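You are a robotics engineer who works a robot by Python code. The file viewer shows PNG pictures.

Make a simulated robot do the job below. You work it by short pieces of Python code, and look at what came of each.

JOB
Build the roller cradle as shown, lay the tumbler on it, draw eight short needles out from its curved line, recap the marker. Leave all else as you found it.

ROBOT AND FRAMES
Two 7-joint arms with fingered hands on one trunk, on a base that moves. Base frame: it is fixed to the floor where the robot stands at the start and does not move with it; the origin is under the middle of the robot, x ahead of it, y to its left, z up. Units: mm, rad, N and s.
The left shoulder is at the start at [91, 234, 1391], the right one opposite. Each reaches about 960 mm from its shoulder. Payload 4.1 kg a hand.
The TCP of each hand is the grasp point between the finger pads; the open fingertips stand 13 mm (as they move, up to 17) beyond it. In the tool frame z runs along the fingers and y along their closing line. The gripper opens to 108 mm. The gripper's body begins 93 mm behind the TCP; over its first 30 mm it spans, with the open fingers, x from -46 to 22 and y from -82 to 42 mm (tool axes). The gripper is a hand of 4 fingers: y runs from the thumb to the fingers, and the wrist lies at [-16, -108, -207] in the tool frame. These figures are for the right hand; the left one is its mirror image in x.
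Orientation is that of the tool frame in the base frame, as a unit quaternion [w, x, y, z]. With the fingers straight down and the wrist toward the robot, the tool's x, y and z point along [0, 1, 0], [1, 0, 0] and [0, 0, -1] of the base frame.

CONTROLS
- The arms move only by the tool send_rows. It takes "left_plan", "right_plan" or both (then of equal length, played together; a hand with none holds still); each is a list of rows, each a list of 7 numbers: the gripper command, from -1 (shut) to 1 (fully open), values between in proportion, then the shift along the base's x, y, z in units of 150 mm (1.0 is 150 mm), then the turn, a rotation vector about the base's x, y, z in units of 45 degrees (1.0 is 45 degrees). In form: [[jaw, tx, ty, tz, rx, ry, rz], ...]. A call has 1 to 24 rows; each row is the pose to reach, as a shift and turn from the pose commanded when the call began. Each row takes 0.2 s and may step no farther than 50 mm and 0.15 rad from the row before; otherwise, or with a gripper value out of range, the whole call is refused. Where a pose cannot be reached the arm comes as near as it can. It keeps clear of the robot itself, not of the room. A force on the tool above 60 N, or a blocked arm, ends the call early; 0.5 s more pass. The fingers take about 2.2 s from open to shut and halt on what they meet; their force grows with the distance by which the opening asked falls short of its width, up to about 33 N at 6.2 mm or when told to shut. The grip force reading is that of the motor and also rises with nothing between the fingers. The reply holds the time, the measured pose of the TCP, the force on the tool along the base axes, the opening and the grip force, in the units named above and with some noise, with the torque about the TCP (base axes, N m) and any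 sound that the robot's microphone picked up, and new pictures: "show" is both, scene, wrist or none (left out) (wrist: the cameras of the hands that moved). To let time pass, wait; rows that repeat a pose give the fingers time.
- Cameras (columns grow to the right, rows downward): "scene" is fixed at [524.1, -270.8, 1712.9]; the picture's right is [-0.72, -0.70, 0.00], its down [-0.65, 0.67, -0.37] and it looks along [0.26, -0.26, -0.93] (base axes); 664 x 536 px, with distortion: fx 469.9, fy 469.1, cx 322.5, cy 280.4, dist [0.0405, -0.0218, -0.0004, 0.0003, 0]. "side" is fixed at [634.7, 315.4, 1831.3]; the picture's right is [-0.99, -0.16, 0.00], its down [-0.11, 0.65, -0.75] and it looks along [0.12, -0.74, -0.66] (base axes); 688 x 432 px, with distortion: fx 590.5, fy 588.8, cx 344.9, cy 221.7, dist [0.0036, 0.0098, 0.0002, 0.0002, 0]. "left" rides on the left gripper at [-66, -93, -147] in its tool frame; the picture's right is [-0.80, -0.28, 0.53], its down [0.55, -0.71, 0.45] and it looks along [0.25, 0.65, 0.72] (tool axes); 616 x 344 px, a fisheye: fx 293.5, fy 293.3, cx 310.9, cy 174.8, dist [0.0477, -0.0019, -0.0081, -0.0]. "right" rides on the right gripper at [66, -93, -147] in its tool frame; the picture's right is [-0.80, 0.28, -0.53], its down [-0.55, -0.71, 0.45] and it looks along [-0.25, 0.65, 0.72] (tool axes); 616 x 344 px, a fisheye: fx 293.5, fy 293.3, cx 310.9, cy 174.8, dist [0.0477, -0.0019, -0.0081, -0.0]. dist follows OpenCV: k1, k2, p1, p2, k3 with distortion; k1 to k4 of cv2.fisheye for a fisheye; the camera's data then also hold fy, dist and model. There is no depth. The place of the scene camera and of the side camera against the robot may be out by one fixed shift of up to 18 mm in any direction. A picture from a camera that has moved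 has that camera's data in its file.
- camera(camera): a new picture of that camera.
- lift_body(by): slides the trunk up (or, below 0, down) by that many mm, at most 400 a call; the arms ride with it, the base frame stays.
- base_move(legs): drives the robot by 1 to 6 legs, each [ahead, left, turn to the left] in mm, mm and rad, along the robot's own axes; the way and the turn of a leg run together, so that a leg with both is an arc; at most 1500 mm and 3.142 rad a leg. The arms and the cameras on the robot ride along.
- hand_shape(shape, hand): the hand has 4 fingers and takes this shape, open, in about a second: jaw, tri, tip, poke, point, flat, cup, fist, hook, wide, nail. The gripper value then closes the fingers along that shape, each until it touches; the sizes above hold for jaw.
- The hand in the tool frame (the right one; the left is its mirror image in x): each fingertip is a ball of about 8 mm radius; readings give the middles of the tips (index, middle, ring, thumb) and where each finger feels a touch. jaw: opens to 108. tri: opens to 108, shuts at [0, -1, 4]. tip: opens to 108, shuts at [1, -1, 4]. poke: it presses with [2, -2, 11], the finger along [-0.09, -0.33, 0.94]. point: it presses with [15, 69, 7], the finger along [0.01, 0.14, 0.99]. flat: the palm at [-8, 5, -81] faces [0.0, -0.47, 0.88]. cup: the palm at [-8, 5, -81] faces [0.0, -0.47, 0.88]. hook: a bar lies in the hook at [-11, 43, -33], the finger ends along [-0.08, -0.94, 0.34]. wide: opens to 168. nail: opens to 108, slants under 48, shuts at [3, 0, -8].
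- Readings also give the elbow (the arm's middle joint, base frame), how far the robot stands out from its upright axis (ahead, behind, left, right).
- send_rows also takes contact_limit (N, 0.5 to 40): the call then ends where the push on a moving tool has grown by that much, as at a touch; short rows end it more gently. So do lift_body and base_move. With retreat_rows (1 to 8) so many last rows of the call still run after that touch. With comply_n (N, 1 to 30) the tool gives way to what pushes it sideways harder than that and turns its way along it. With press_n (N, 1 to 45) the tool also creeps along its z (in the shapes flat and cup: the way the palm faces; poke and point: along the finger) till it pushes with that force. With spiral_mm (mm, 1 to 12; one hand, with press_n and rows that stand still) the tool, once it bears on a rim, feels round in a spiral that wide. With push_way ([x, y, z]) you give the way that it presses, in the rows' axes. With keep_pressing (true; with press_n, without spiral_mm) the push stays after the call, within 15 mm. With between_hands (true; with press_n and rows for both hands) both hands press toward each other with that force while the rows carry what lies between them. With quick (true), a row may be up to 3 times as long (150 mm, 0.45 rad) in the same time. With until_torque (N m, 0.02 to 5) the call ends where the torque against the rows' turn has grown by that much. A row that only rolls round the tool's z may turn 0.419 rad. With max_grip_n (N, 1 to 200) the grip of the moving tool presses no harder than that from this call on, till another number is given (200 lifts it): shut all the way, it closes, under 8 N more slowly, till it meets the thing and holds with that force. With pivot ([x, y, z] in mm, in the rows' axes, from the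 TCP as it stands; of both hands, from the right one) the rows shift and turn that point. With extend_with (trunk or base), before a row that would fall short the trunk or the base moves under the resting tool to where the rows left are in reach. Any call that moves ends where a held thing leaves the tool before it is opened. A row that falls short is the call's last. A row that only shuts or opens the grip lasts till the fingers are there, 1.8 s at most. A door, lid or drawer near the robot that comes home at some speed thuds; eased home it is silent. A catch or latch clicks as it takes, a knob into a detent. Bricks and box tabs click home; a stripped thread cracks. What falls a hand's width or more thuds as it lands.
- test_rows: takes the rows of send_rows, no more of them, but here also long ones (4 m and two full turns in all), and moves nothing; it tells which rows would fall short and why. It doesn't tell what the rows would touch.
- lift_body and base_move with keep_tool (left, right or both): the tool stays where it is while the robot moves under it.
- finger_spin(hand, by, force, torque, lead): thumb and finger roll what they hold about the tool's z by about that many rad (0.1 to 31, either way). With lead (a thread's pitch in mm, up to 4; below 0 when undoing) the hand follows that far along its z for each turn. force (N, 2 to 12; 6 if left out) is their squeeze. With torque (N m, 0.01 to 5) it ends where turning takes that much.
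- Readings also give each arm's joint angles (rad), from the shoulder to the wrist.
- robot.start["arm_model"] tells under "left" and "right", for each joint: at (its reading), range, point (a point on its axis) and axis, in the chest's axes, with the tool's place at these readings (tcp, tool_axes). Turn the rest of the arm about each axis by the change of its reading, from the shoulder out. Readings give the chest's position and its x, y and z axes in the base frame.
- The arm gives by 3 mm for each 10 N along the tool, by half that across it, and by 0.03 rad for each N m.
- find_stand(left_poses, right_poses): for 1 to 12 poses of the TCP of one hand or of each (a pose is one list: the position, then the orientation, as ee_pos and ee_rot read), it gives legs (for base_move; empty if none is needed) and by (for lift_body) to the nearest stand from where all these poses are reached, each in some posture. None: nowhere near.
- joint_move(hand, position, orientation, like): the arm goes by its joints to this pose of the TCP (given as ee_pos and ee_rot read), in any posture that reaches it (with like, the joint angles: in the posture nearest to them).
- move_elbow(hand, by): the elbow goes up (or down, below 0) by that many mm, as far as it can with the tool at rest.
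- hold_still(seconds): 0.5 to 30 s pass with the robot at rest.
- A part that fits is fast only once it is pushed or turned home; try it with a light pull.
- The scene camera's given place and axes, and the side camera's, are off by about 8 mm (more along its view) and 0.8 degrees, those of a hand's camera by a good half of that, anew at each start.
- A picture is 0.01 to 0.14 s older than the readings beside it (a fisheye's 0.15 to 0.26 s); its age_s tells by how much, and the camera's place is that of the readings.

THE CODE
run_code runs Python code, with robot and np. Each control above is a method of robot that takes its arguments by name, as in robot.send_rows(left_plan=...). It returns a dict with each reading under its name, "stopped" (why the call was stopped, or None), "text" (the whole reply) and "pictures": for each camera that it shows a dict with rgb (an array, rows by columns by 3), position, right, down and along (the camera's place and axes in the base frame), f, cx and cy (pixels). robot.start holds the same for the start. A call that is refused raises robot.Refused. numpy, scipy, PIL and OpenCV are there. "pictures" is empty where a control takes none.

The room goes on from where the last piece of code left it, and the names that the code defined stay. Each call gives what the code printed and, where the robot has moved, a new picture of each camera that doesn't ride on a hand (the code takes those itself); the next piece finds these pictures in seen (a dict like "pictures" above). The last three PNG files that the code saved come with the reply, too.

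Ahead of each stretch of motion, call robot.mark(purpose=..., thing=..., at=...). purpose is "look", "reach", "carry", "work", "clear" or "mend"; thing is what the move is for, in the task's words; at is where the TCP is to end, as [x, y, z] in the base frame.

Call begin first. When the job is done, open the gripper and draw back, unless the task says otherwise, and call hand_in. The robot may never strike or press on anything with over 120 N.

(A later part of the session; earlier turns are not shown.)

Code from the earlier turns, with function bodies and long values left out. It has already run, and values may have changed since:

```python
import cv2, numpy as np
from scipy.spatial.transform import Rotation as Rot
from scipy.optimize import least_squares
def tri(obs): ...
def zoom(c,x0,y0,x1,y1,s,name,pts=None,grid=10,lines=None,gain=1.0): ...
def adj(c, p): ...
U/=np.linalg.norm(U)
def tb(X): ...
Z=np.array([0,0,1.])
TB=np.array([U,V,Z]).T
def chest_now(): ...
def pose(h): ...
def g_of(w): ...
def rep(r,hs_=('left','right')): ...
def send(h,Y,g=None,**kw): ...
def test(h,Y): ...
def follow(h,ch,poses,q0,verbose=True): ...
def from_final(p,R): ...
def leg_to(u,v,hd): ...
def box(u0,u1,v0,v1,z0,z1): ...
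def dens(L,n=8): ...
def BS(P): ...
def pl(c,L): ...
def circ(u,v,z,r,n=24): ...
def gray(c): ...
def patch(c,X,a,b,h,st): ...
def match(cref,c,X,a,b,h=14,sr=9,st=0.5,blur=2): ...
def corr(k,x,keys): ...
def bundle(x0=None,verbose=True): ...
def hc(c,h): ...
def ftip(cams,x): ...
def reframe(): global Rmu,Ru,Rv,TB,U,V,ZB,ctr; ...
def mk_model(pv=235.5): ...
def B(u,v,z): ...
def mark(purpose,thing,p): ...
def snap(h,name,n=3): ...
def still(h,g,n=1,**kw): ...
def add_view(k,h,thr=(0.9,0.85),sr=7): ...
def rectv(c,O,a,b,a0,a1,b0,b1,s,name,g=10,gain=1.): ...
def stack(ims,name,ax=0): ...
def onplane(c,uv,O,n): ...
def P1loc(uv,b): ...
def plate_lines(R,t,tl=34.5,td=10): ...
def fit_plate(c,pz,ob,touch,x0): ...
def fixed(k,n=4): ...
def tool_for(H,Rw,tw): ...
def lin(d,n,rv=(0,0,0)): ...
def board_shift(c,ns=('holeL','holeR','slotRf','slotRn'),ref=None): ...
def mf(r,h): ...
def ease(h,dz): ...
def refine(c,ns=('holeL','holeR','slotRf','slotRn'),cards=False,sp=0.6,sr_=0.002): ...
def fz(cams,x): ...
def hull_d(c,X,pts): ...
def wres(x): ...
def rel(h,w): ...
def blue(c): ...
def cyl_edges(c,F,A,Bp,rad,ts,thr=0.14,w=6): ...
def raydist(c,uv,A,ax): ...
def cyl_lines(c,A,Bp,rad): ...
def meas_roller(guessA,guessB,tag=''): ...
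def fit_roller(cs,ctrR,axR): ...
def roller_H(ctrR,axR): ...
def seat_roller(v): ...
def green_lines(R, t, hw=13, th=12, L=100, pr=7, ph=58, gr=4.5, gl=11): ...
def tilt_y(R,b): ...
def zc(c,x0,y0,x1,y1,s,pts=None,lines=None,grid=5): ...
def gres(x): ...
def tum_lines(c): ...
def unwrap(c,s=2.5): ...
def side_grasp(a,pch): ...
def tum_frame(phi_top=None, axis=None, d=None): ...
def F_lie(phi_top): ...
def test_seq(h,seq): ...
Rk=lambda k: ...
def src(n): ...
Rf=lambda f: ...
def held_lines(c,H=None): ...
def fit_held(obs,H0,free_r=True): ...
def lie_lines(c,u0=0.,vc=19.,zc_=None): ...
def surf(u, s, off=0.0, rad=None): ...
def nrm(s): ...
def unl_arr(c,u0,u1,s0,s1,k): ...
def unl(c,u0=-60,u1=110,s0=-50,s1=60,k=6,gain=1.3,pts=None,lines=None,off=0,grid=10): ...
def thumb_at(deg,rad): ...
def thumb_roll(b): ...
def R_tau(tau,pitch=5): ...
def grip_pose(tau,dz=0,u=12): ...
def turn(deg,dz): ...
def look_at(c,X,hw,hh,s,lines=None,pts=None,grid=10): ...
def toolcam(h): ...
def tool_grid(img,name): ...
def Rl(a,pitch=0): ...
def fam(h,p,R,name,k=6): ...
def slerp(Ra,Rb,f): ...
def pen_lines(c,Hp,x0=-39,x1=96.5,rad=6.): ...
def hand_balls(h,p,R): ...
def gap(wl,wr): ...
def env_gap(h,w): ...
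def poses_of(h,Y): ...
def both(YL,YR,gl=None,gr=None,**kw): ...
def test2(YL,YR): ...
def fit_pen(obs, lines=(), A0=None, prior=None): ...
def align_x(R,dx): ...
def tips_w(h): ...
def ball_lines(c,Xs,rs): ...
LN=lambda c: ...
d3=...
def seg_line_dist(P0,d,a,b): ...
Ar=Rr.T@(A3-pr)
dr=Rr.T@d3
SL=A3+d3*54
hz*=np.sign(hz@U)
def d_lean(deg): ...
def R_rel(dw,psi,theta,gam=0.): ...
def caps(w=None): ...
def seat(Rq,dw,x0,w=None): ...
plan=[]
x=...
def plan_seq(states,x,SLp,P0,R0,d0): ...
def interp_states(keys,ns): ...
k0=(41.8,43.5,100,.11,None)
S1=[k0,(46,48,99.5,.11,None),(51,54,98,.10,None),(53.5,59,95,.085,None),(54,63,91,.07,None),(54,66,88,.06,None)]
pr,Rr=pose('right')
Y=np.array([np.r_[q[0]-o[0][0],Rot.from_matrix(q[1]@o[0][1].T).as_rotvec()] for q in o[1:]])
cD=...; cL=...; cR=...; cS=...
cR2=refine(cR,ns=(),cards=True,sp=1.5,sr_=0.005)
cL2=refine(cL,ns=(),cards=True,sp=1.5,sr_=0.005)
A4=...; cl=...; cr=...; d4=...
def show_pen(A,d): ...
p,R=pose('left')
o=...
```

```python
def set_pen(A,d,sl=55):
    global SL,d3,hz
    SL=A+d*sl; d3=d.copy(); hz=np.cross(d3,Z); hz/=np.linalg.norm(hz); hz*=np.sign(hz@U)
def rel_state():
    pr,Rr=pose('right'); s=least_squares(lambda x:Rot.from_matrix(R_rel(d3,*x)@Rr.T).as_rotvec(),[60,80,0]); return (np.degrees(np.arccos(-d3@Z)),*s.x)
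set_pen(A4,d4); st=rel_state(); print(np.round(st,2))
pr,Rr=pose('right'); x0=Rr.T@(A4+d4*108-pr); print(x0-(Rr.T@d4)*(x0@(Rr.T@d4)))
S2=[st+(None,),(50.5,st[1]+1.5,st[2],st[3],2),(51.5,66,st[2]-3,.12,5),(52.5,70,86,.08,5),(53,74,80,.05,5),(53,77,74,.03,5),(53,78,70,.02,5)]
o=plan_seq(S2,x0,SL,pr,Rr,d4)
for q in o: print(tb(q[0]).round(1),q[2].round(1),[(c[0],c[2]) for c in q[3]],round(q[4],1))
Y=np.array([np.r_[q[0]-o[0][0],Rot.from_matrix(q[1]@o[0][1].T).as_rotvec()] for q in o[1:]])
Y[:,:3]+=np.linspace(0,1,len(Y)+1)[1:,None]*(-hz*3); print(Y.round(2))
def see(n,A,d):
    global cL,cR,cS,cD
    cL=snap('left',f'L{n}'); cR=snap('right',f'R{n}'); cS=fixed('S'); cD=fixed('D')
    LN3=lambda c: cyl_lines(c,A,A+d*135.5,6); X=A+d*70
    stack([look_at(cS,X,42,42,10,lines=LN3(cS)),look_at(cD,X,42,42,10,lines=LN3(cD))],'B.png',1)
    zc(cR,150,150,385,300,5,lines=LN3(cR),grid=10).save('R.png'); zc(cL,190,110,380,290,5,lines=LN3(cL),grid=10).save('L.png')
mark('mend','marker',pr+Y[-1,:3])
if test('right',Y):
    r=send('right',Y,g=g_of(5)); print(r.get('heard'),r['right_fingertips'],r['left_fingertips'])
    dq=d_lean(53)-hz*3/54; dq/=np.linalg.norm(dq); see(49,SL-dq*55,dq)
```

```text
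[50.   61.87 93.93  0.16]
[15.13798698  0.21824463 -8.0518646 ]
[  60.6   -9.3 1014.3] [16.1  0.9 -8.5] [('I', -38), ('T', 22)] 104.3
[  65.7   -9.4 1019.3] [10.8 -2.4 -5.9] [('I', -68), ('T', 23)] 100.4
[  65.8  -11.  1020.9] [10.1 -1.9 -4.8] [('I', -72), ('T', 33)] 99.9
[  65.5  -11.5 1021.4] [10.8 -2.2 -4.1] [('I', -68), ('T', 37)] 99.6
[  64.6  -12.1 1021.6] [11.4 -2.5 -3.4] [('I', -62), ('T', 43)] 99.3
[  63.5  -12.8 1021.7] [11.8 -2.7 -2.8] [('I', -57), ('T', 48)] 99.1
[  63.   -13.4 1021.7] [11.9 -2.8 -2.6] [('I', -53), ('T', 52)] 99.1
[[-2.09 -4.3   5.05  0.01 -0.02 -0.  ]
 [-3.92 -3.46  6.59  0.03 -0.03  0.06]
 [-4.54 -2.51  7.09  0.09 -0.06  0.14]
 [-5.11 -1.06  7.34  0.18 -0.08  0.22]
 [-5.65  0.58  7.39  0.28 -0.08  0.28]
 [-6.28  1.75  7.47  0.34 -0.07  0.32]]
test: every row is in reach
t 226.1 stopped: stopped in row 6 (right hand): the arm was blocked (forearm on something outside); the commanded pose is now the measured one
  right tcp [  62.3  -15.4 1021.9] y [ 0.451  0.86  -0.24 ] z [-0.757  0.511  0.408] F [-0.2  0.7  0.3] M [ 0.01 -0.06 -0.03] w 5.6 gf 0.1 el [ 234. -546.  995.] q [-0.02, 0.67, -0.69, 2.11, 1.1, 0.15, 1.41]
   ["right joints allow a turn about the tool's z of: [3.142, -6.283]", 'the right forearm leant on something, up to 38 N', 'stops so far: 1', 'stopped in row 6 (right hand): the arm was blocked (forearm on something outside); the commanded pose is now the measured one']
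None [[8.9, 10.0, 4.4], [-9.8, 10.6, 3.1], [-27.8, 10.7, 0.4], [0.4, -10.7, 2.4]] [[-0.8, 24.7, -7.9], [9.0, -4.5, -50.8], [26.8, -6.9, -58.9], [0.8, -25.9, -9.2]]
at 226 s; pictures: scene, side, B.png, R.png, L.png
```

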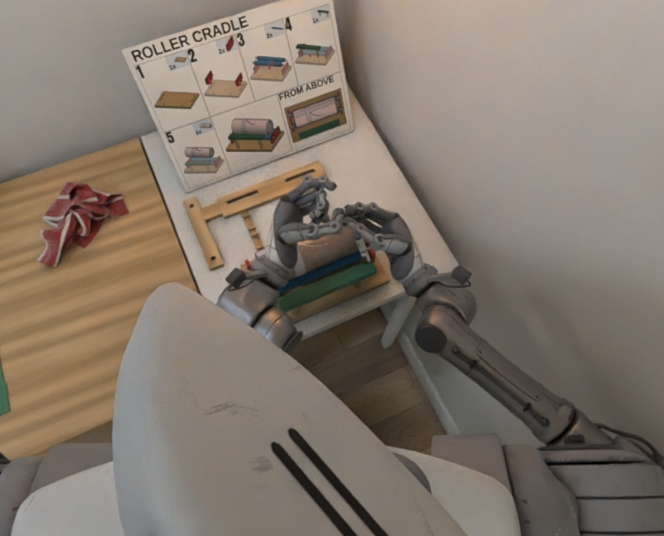

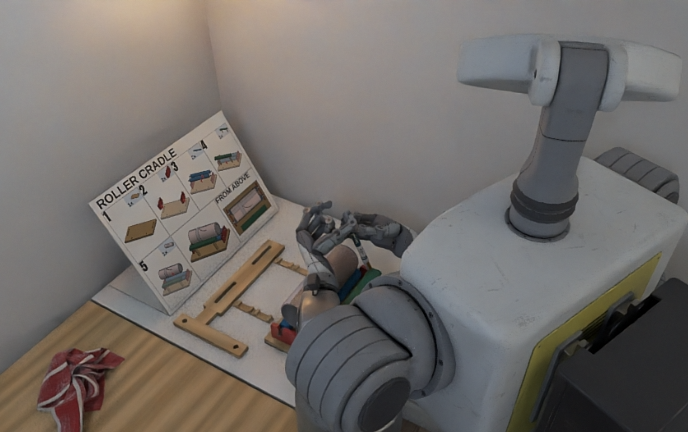

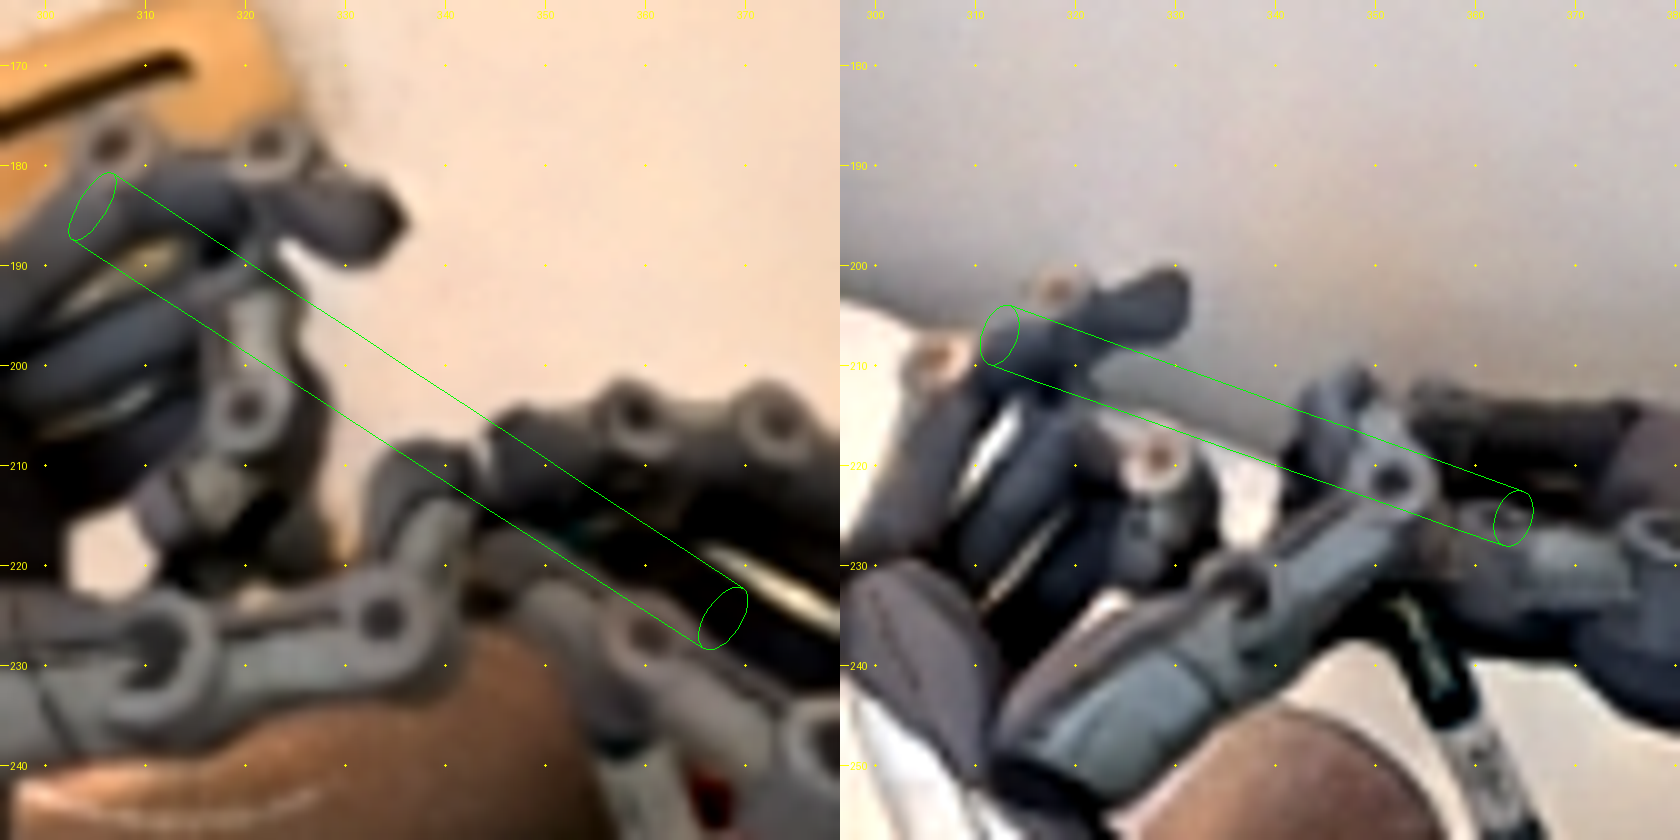

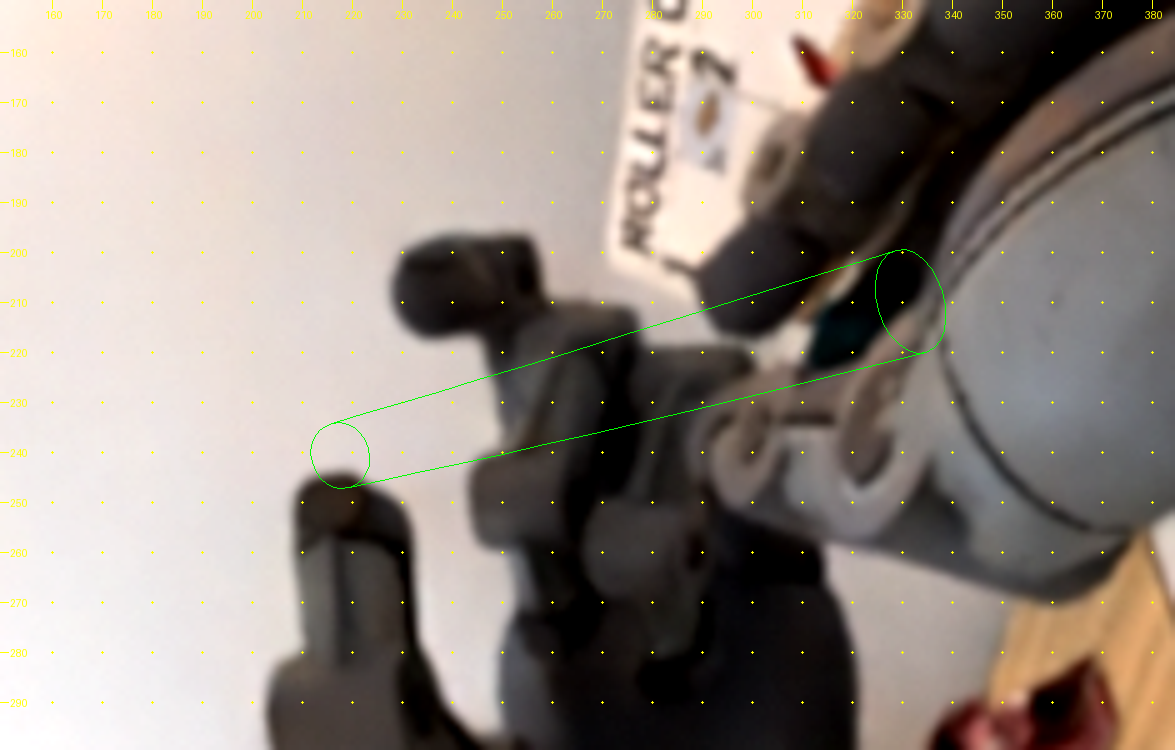

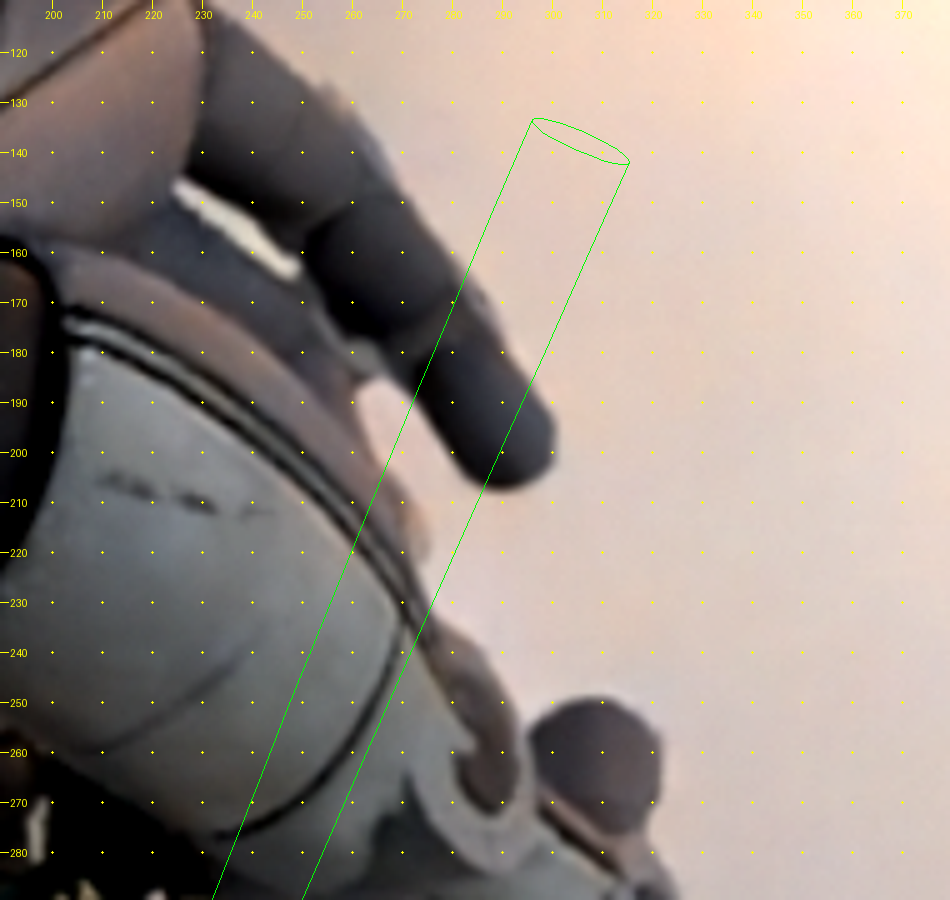

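```python
cL=snap('left','L50'); cR=snap('right','R50'); cS=fixed('S'); cD=fixed('D')
print(r['text'])
stack([look_at(cS,B(70,-30,950),45,45,9,grid=10),look_at(cD,B(70,-30,950),45,45,9,grid=10)],'B.png',1)
zoom(cR,0,0,616,344,2,'R.png',grid=50,gain=1.5); zoom(cL,0,0,616,344,2,'L.png',grid=50,gain=1.3)
```

```text
t: 226.1
left_ee_pos: [789.0, -564.9, 1081.0]
left_ee_rot: [-0.382, -0.458, -0.28, 0.752]
left_force: [-0.8, -1.2, -0.6]
left_moment: [0.03, 0.0, -0.01]
left_width: 34.3
left_gripper_force: 0.1
left_shape: nail
left_fingertips: [[-0.8, 24.7, -7.9], [9.0, -4.5, -50.8], [26.8, -6.9, -58.9], [0.8, -25.9, -9.2]]
left_joint angles: [-0.068, 0.052, -0.695, 1.939, 0.021, 0.019, 1.88]
left_elbow: [682.8, -31.1, 924.9]
right_ee_pos: [772.0, -575.1, 1021.9]
right_ee_rot: [-0.357, 0.536, 0.094, 0.759]
right_force: [0.7, -0.1, 0.3]
right_moment: [-0.06, 0.01, -0.03]
right_width: 5.6
right_gripper_force: 0.1
right_shape: jaw
right_fingertips: [[8.9, 10.0, 4.4], [-9.8, 10.6, 3.1], [-27.8, 10.7, 0.4], [0.4, -10.7, 2.4]]
right_joint angles: [-0.016, 0.668, -0.686, 2.114, 1.101, 0.148, 1.408]
right_elbow: [215.3, -547.1, 994.9]
right joints allow a turn about the tool's z of: [3.142, -6.283]
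the right forearm leant on something, up to 38 N
trunk travel left (down, up): [-815.0, 125.0]
robot x, y, heading: [470.4, -157.8, -0.772]
stands out: [568.0, 289.0, 315.0, 544.0]
chest position: [471.9, -161.3, 1308.7]
chest axes: [[0.7178, -0.6963, -0.0022], [0.6963, 0.7178, 0.0012], [0.0008, -0.0024, 1.0]]
stops so far: 1
stopped in row 6 (right hand): the arm was blocked (forearm on something outside); the commanded pose is now the measured one
at 226 s; pictures: B.png, R.png, L.png
```

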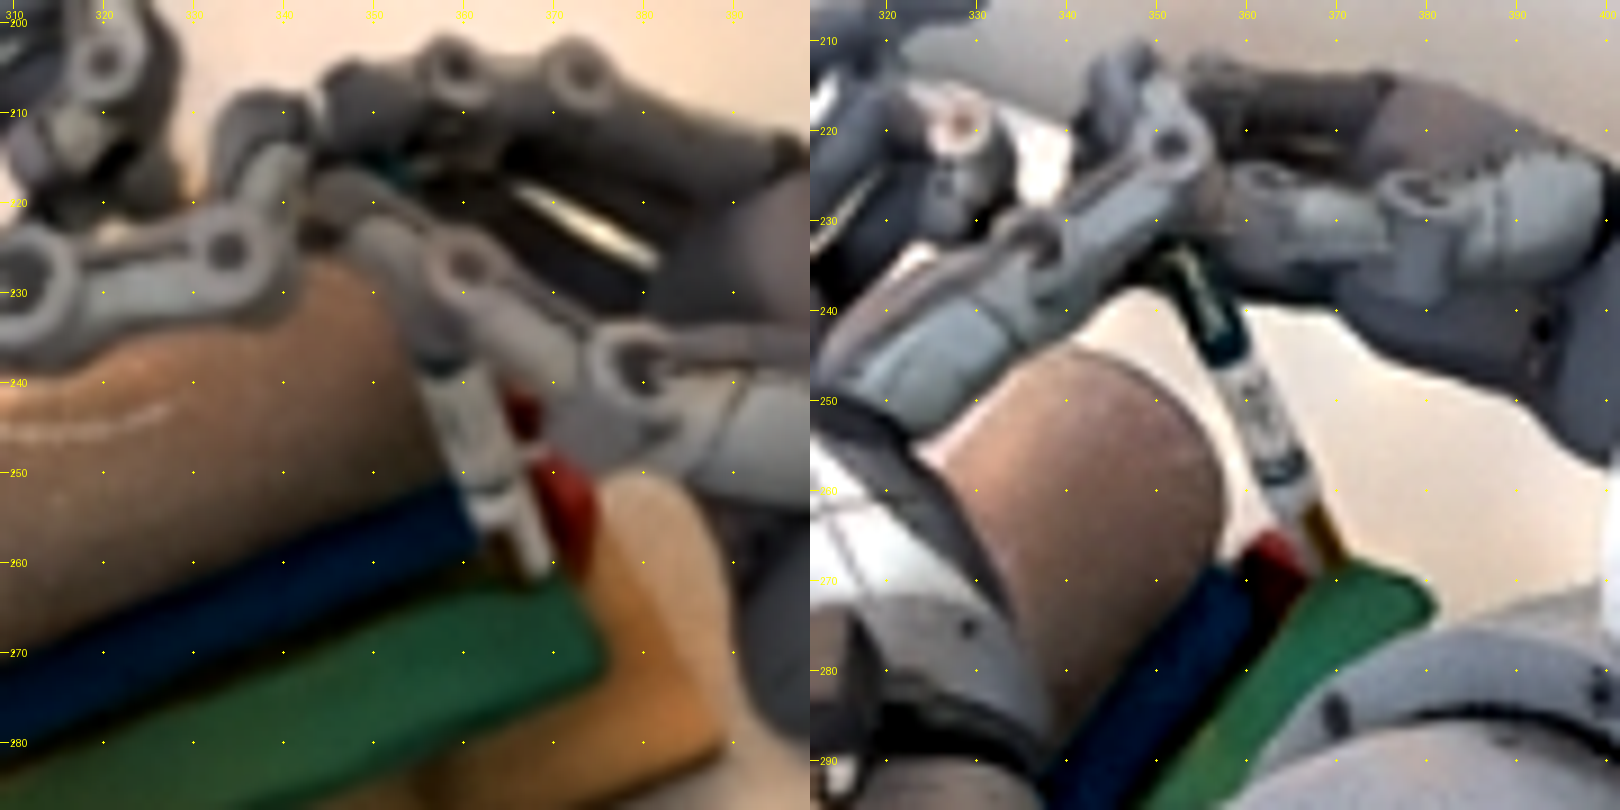

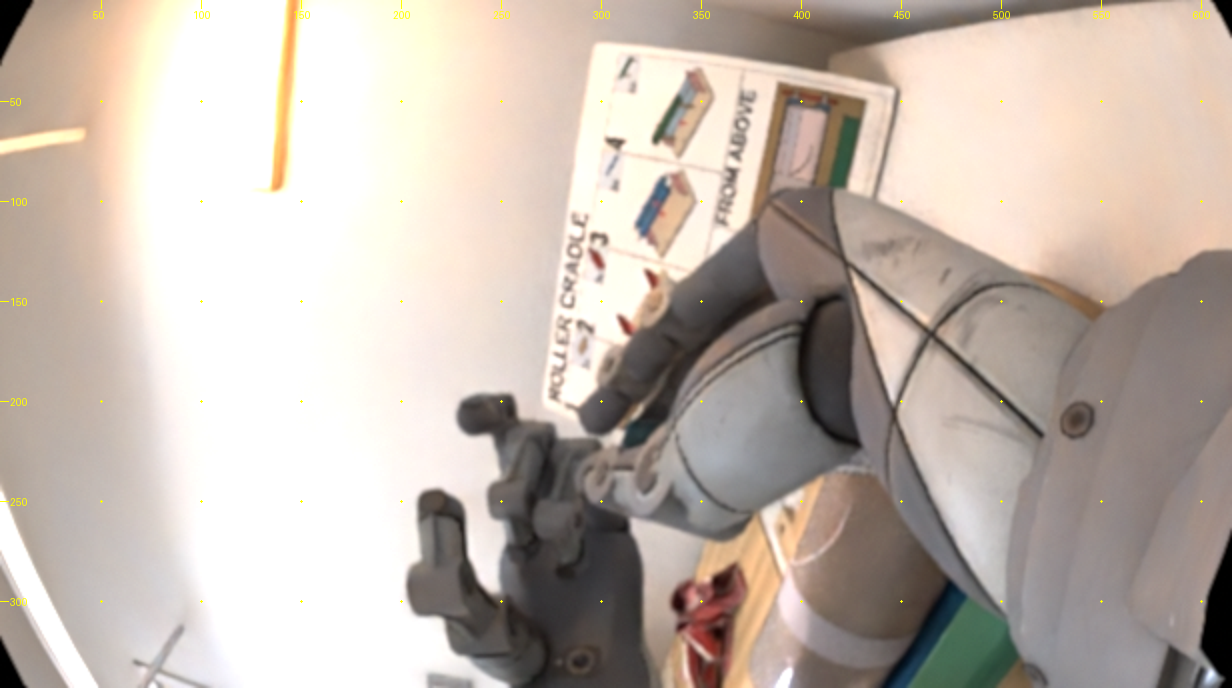

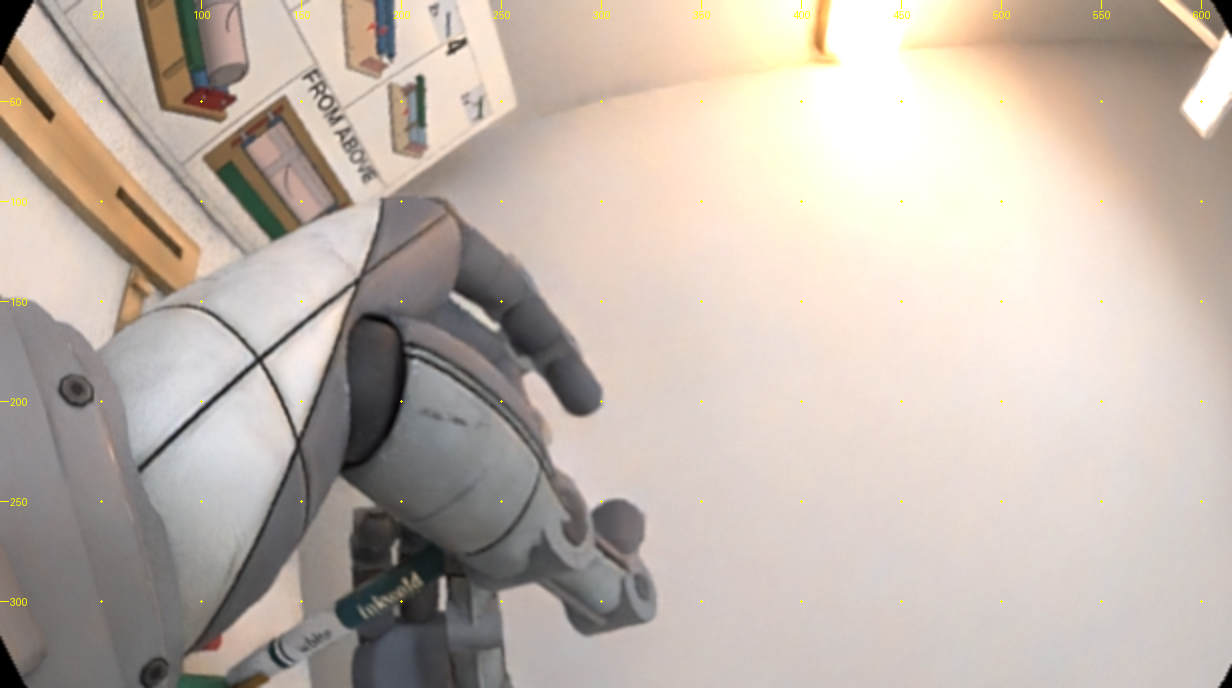

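```python
cR2=refine(cR,ns=(),cards=True,sp=1.5,sr_=0.005); cL2=refine(cL,ns=(),cards=True,sp=1.5,sr_=0.005)
zc(cL2,80,245,260,344,8,grid=10).save('L.png'); zc(cR2,280,180,370,260,10,grid=10).save('R.png')
```

```text
refine 30 [-0.0388  1.6396  1.6576 -0.0046  0.0044 -0.0062]
refine 1 [-0.4088 -0.4328 -0.3283  0.0034 -0.0039  0.0006]
at 226 s; pictures: L.png, R.png
```

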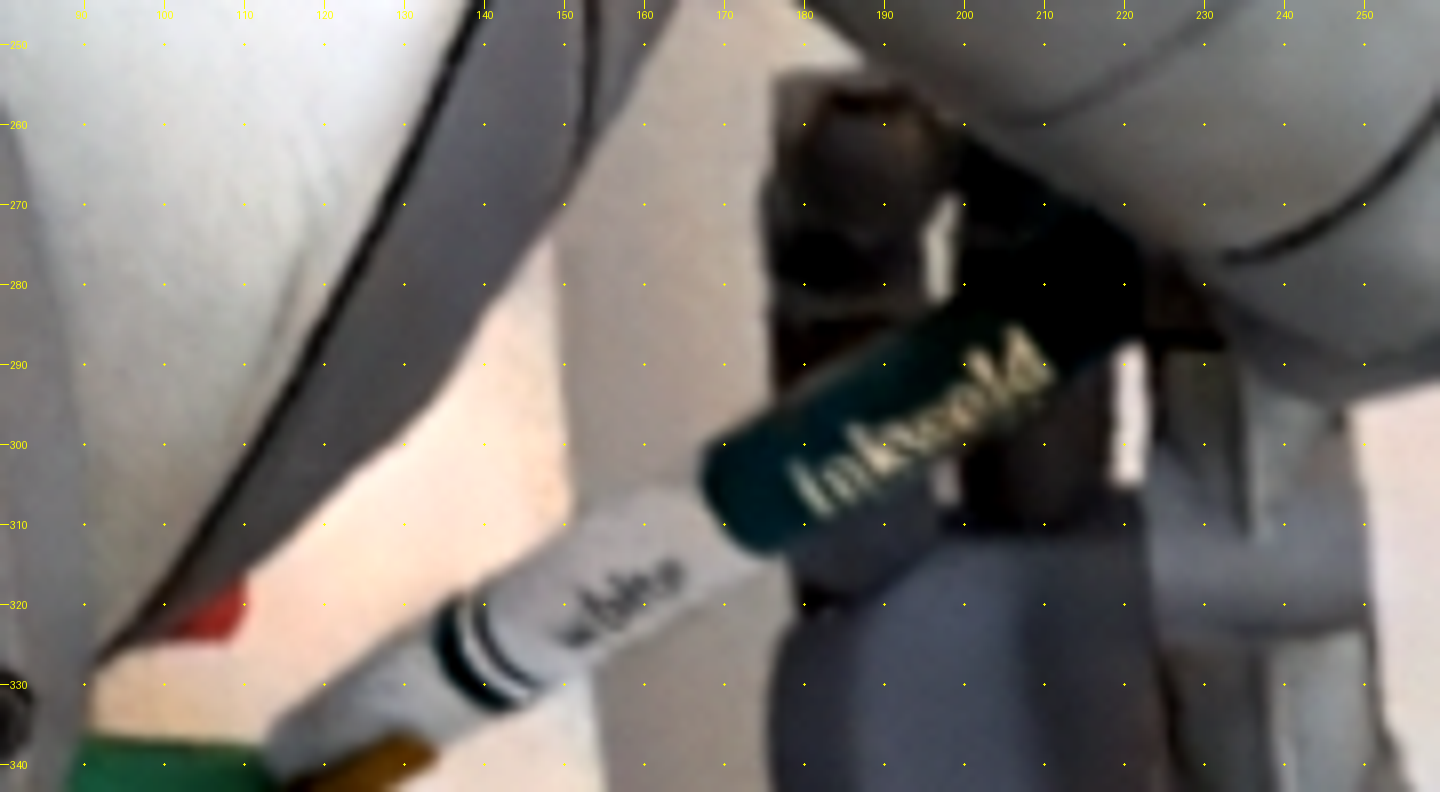

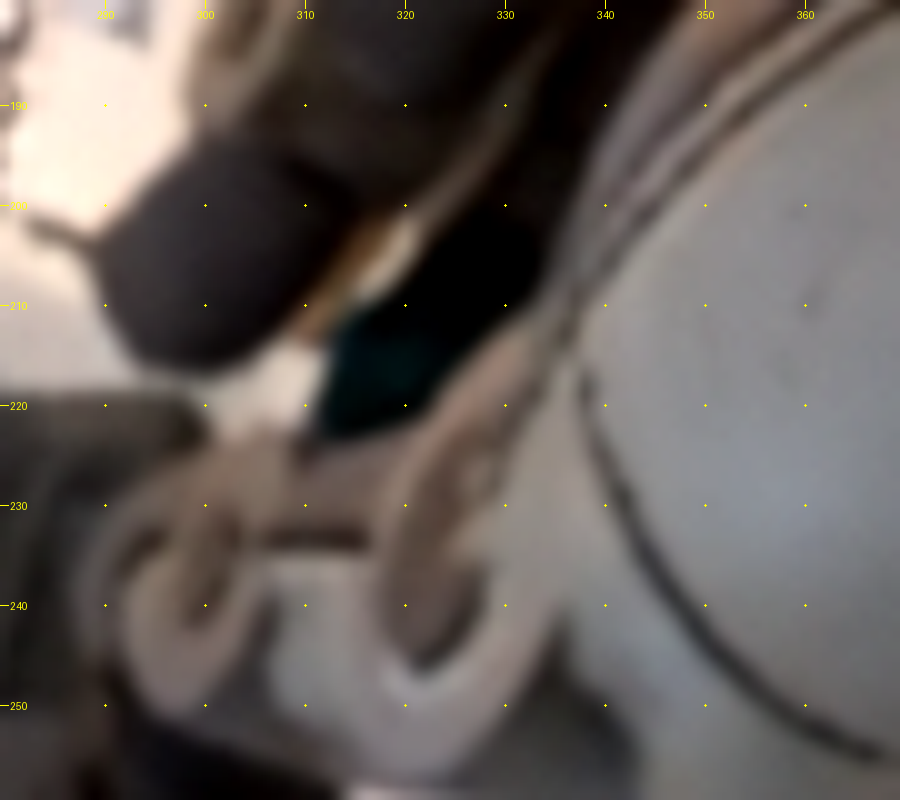

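```python
cL2=adj(cL,np.array([0,-2.0,-2.4,0.004,-0.0013,-0.001]))
for cl in (cL,cL2):
  A5,d5=fit_pen([(cl,(174,306),58,.8),(cl,(140.5,326.3),98.5,.8),(cS,(358,238),58,.8),(cS,(362,251.5),98.5,.8),(cD,(357.7,244.5),58,.8),(cD,(364,257),98.5,.8),(cD,(368.7,268),135.5,1.2),(cS,(366.5,261.5),135.5,1.5),(cR2,(317.5,217),0,1.5)],[(cl,(195,293.5),.5),(cl,(122,336.5),.6)],(65,-12,1012))
  show_pen(A5,d5)
LN3=lambda c: cyl_lines(c,A5,A5+d5*135.5,6)
stack([look_at(cS,B(70,-30,950),45,45,9,grid=10,lines=LN3(cS)),look_at(cD,B(70,-30,950),45,45,9,grid=10,lines=LN3(cD))],'B.png',1)
print(tb(tips_w('right').T.T[0]),[tb(x).round() for x in tips_w('right')])
```

```text
fit [  67.386  -13.35  1020.032    0.181   -0.291] res [-2.   0.7 -1.2 -0.3  1.3 -0.1  1.9 -0.9  1.6 -0.3  1.  -0.1  1.1  0.1  0.5  0.1 -4.2 -0.8 -0.9 -0.2]
0 [  67.4  -13.3 1020. ] 50 [ 76.  -27.1 972.7] 98.5 [ 84.3 -40.5 926.9] 135.5 [ 90.6 -50.7 891.9] 
R: 0 [ 0.8  4.5 -3.6] 68 [-50.3   9.1 -48.2] 98.5 [-73.3  11.2 -68.2] 110 [-81.9  12.  -75.7] 135.5 [-101.1   13.7  -92.5] 
L: 0 [64.9 -1.  -5.7] 20 [84.2 -4.3 -9.7] 30 [ 93.9  -5.9 -11.7] 40 [103.6  -7.6 -13.7] 50 [113.2  -9.2 -15.7] 60 [122.9 -10.8 -17.7] 68 [130.6 -12.1 -19.3] 98.5 [160.1 -17.1 -25.5] 
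d [ 0.172 -0.275 -0.946] lean 18.9 dL [ 0.97 -0.16 -0.2 ] gL [-0.03  0.69 -0.72] dR [-0.75  0.07 -0.66] gR [-0.52  0.54  0.66]
fit [  66.818  -11.89  1018.782    0.187   -0.291] res [-2.   1.1 -0.6 -0.2  0.6 -0.5  1.3 -1.4  0.7 -0.   0.2  0.2  0.5  0.2  0.3 -0.2 -3.1 -0.9 -0.5  0.1]
0 [  66.8  -11.9 1018.8] 50 [ 75.6 -25.6 971.5] 98.5 [ 84.2 -38.9 925.7] 135.5 [ 90.7 -49.1 890.7] 
R: 0 [-0.6  5.8 -2.9] 68 [-51.5  10.6 -47.7] 98.5 [-74.4  12.8 -67.8] 110 [-83.   13.6 -75.4] 135.5 [-102.1   15.4  -92.2] 
L: 0 [65.6  0.3 -7. ] 20 [ 84.9  -2.9 -10.9] 30 [ 94.6  -4.5 -12.9] 40 [104.3  -6.1 -14.8] 50 [114.   -7.7 -16.8] 60 [123.6  -9.3 -18.8] 68 [131.4 -10.6 -20.3] 98.5 [160.9 -15.5 -26.3] 
d [ 0.176 -0.275 -0.945] lean 19.1 dL [ 0.97 -0.16 -0.2 ] gL [-0.03  0.68 -0.73] dR [-0.75  0.07 -0.66] gR [-0.53  0.53  0.66]
[  67.66580021   -4.58631016 1029.13367578] [array([  68.,   -5., 1029.]), array([  60.,   -5., 1012.]), array([ 54.,  -6., 995.]), array([  56.,  -23., 1026.])]
at 226 s; pictures: B.png
```

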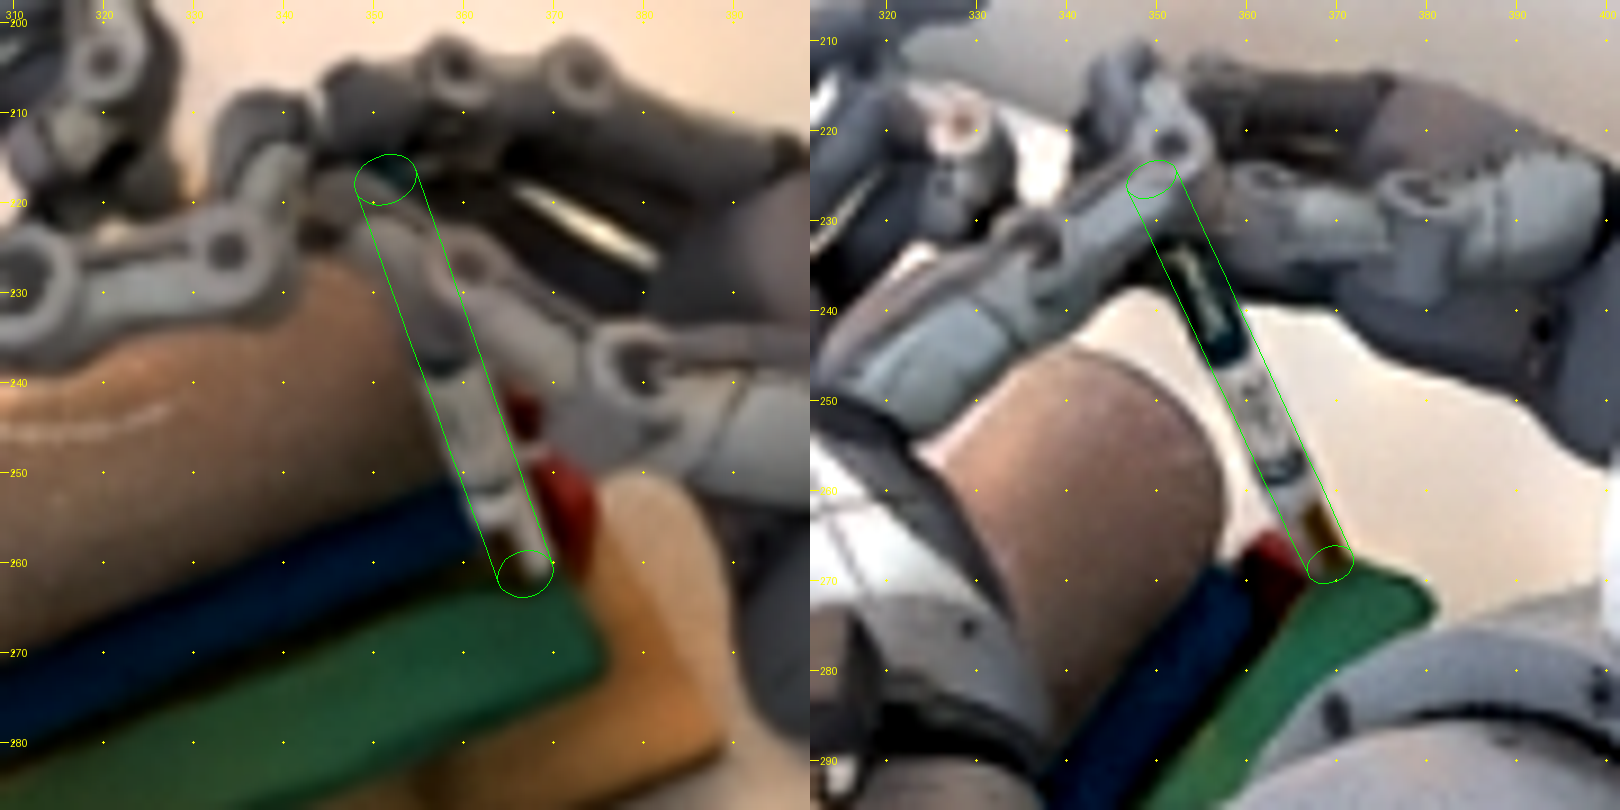

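```python
pr,Rr=pose('right')
for name,o in {'idxDIP':[(cS,(359,205.3)),(cR2,(302.5,183))],'idxPIP':[(cS,(373,205.7))],'idxtip':[(cS,(349.3,210)),(cR2,(300,206))],
 'thIP':[(cS,(360.3,226.7)),(cD,(362.7,224.7)),(cR2,(299,235))],'thMCP':[(cS,(380,238)),(cD,(380,226.5)),(cR2,(322.5,237))],'rear':[(cS,(352,216.3)),(cR2,(318,218))]}.items():
    if len(o)>1: X,e=tri(o); print(name,(Rr.T@(X-pr)).round(1),tb(X).round(1),e)
LN3=lambda c: cyl_lines(c,A5,A5+d5*135.5,6)+ball_lines(c,tips_w('right'),[8,8,8,8.5])
look_at(cS,A5,20,20,22,grid=5,lines=LN3(cS)).save('B.png')
c=dict(cL2); c['rgb']=(255*(cL2['rgb']/255.)**0.5).astype(np.uint8); zc(c,160,245,260,325,12,grid=10,lines=LN3(cL2)).save('L.png')
c=dict(cR2); c['rgb']=(255*(cR2['rgb']/255.)**0.5).astype(np.uint8); zc(c,280,180,370,260,11,grid=10,lines=LN3(cR2)).save('R.png')
```

```text
idxDIP [16.7 20.7 -7.3] [  85.    -1.4 1028.6] [array([-0.3,  0.4]), array([-0.4, -1.1])]
idxtip [ 7.2 12.7  5.4] [  67.3   -1.8 1027.4] [array([-0.,  0.]), array([-0. , -0.1])]
thIP [ 10.2 -19.1 -15.4] [  70.1  -39.7 1029.2] [array([0.5, 0.4]), array([-0.5,  0.5]), array([-1.7, -1.5])]
thMCP [ 13.7 -32.9 -49.6] [  91.4  -69.  1021.6] [array([-0.2,  0.9]), array([-0.1,  0.2]), array([-2.1, -3.8])]
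rear [-2.5  7.6 -3.9] [  67.4  -10.9 1016.3] [array([-0.7,  1.3]), array([-1.3, -3.5])]
at 226 s; pictures: B.png, L.png, R.png
```

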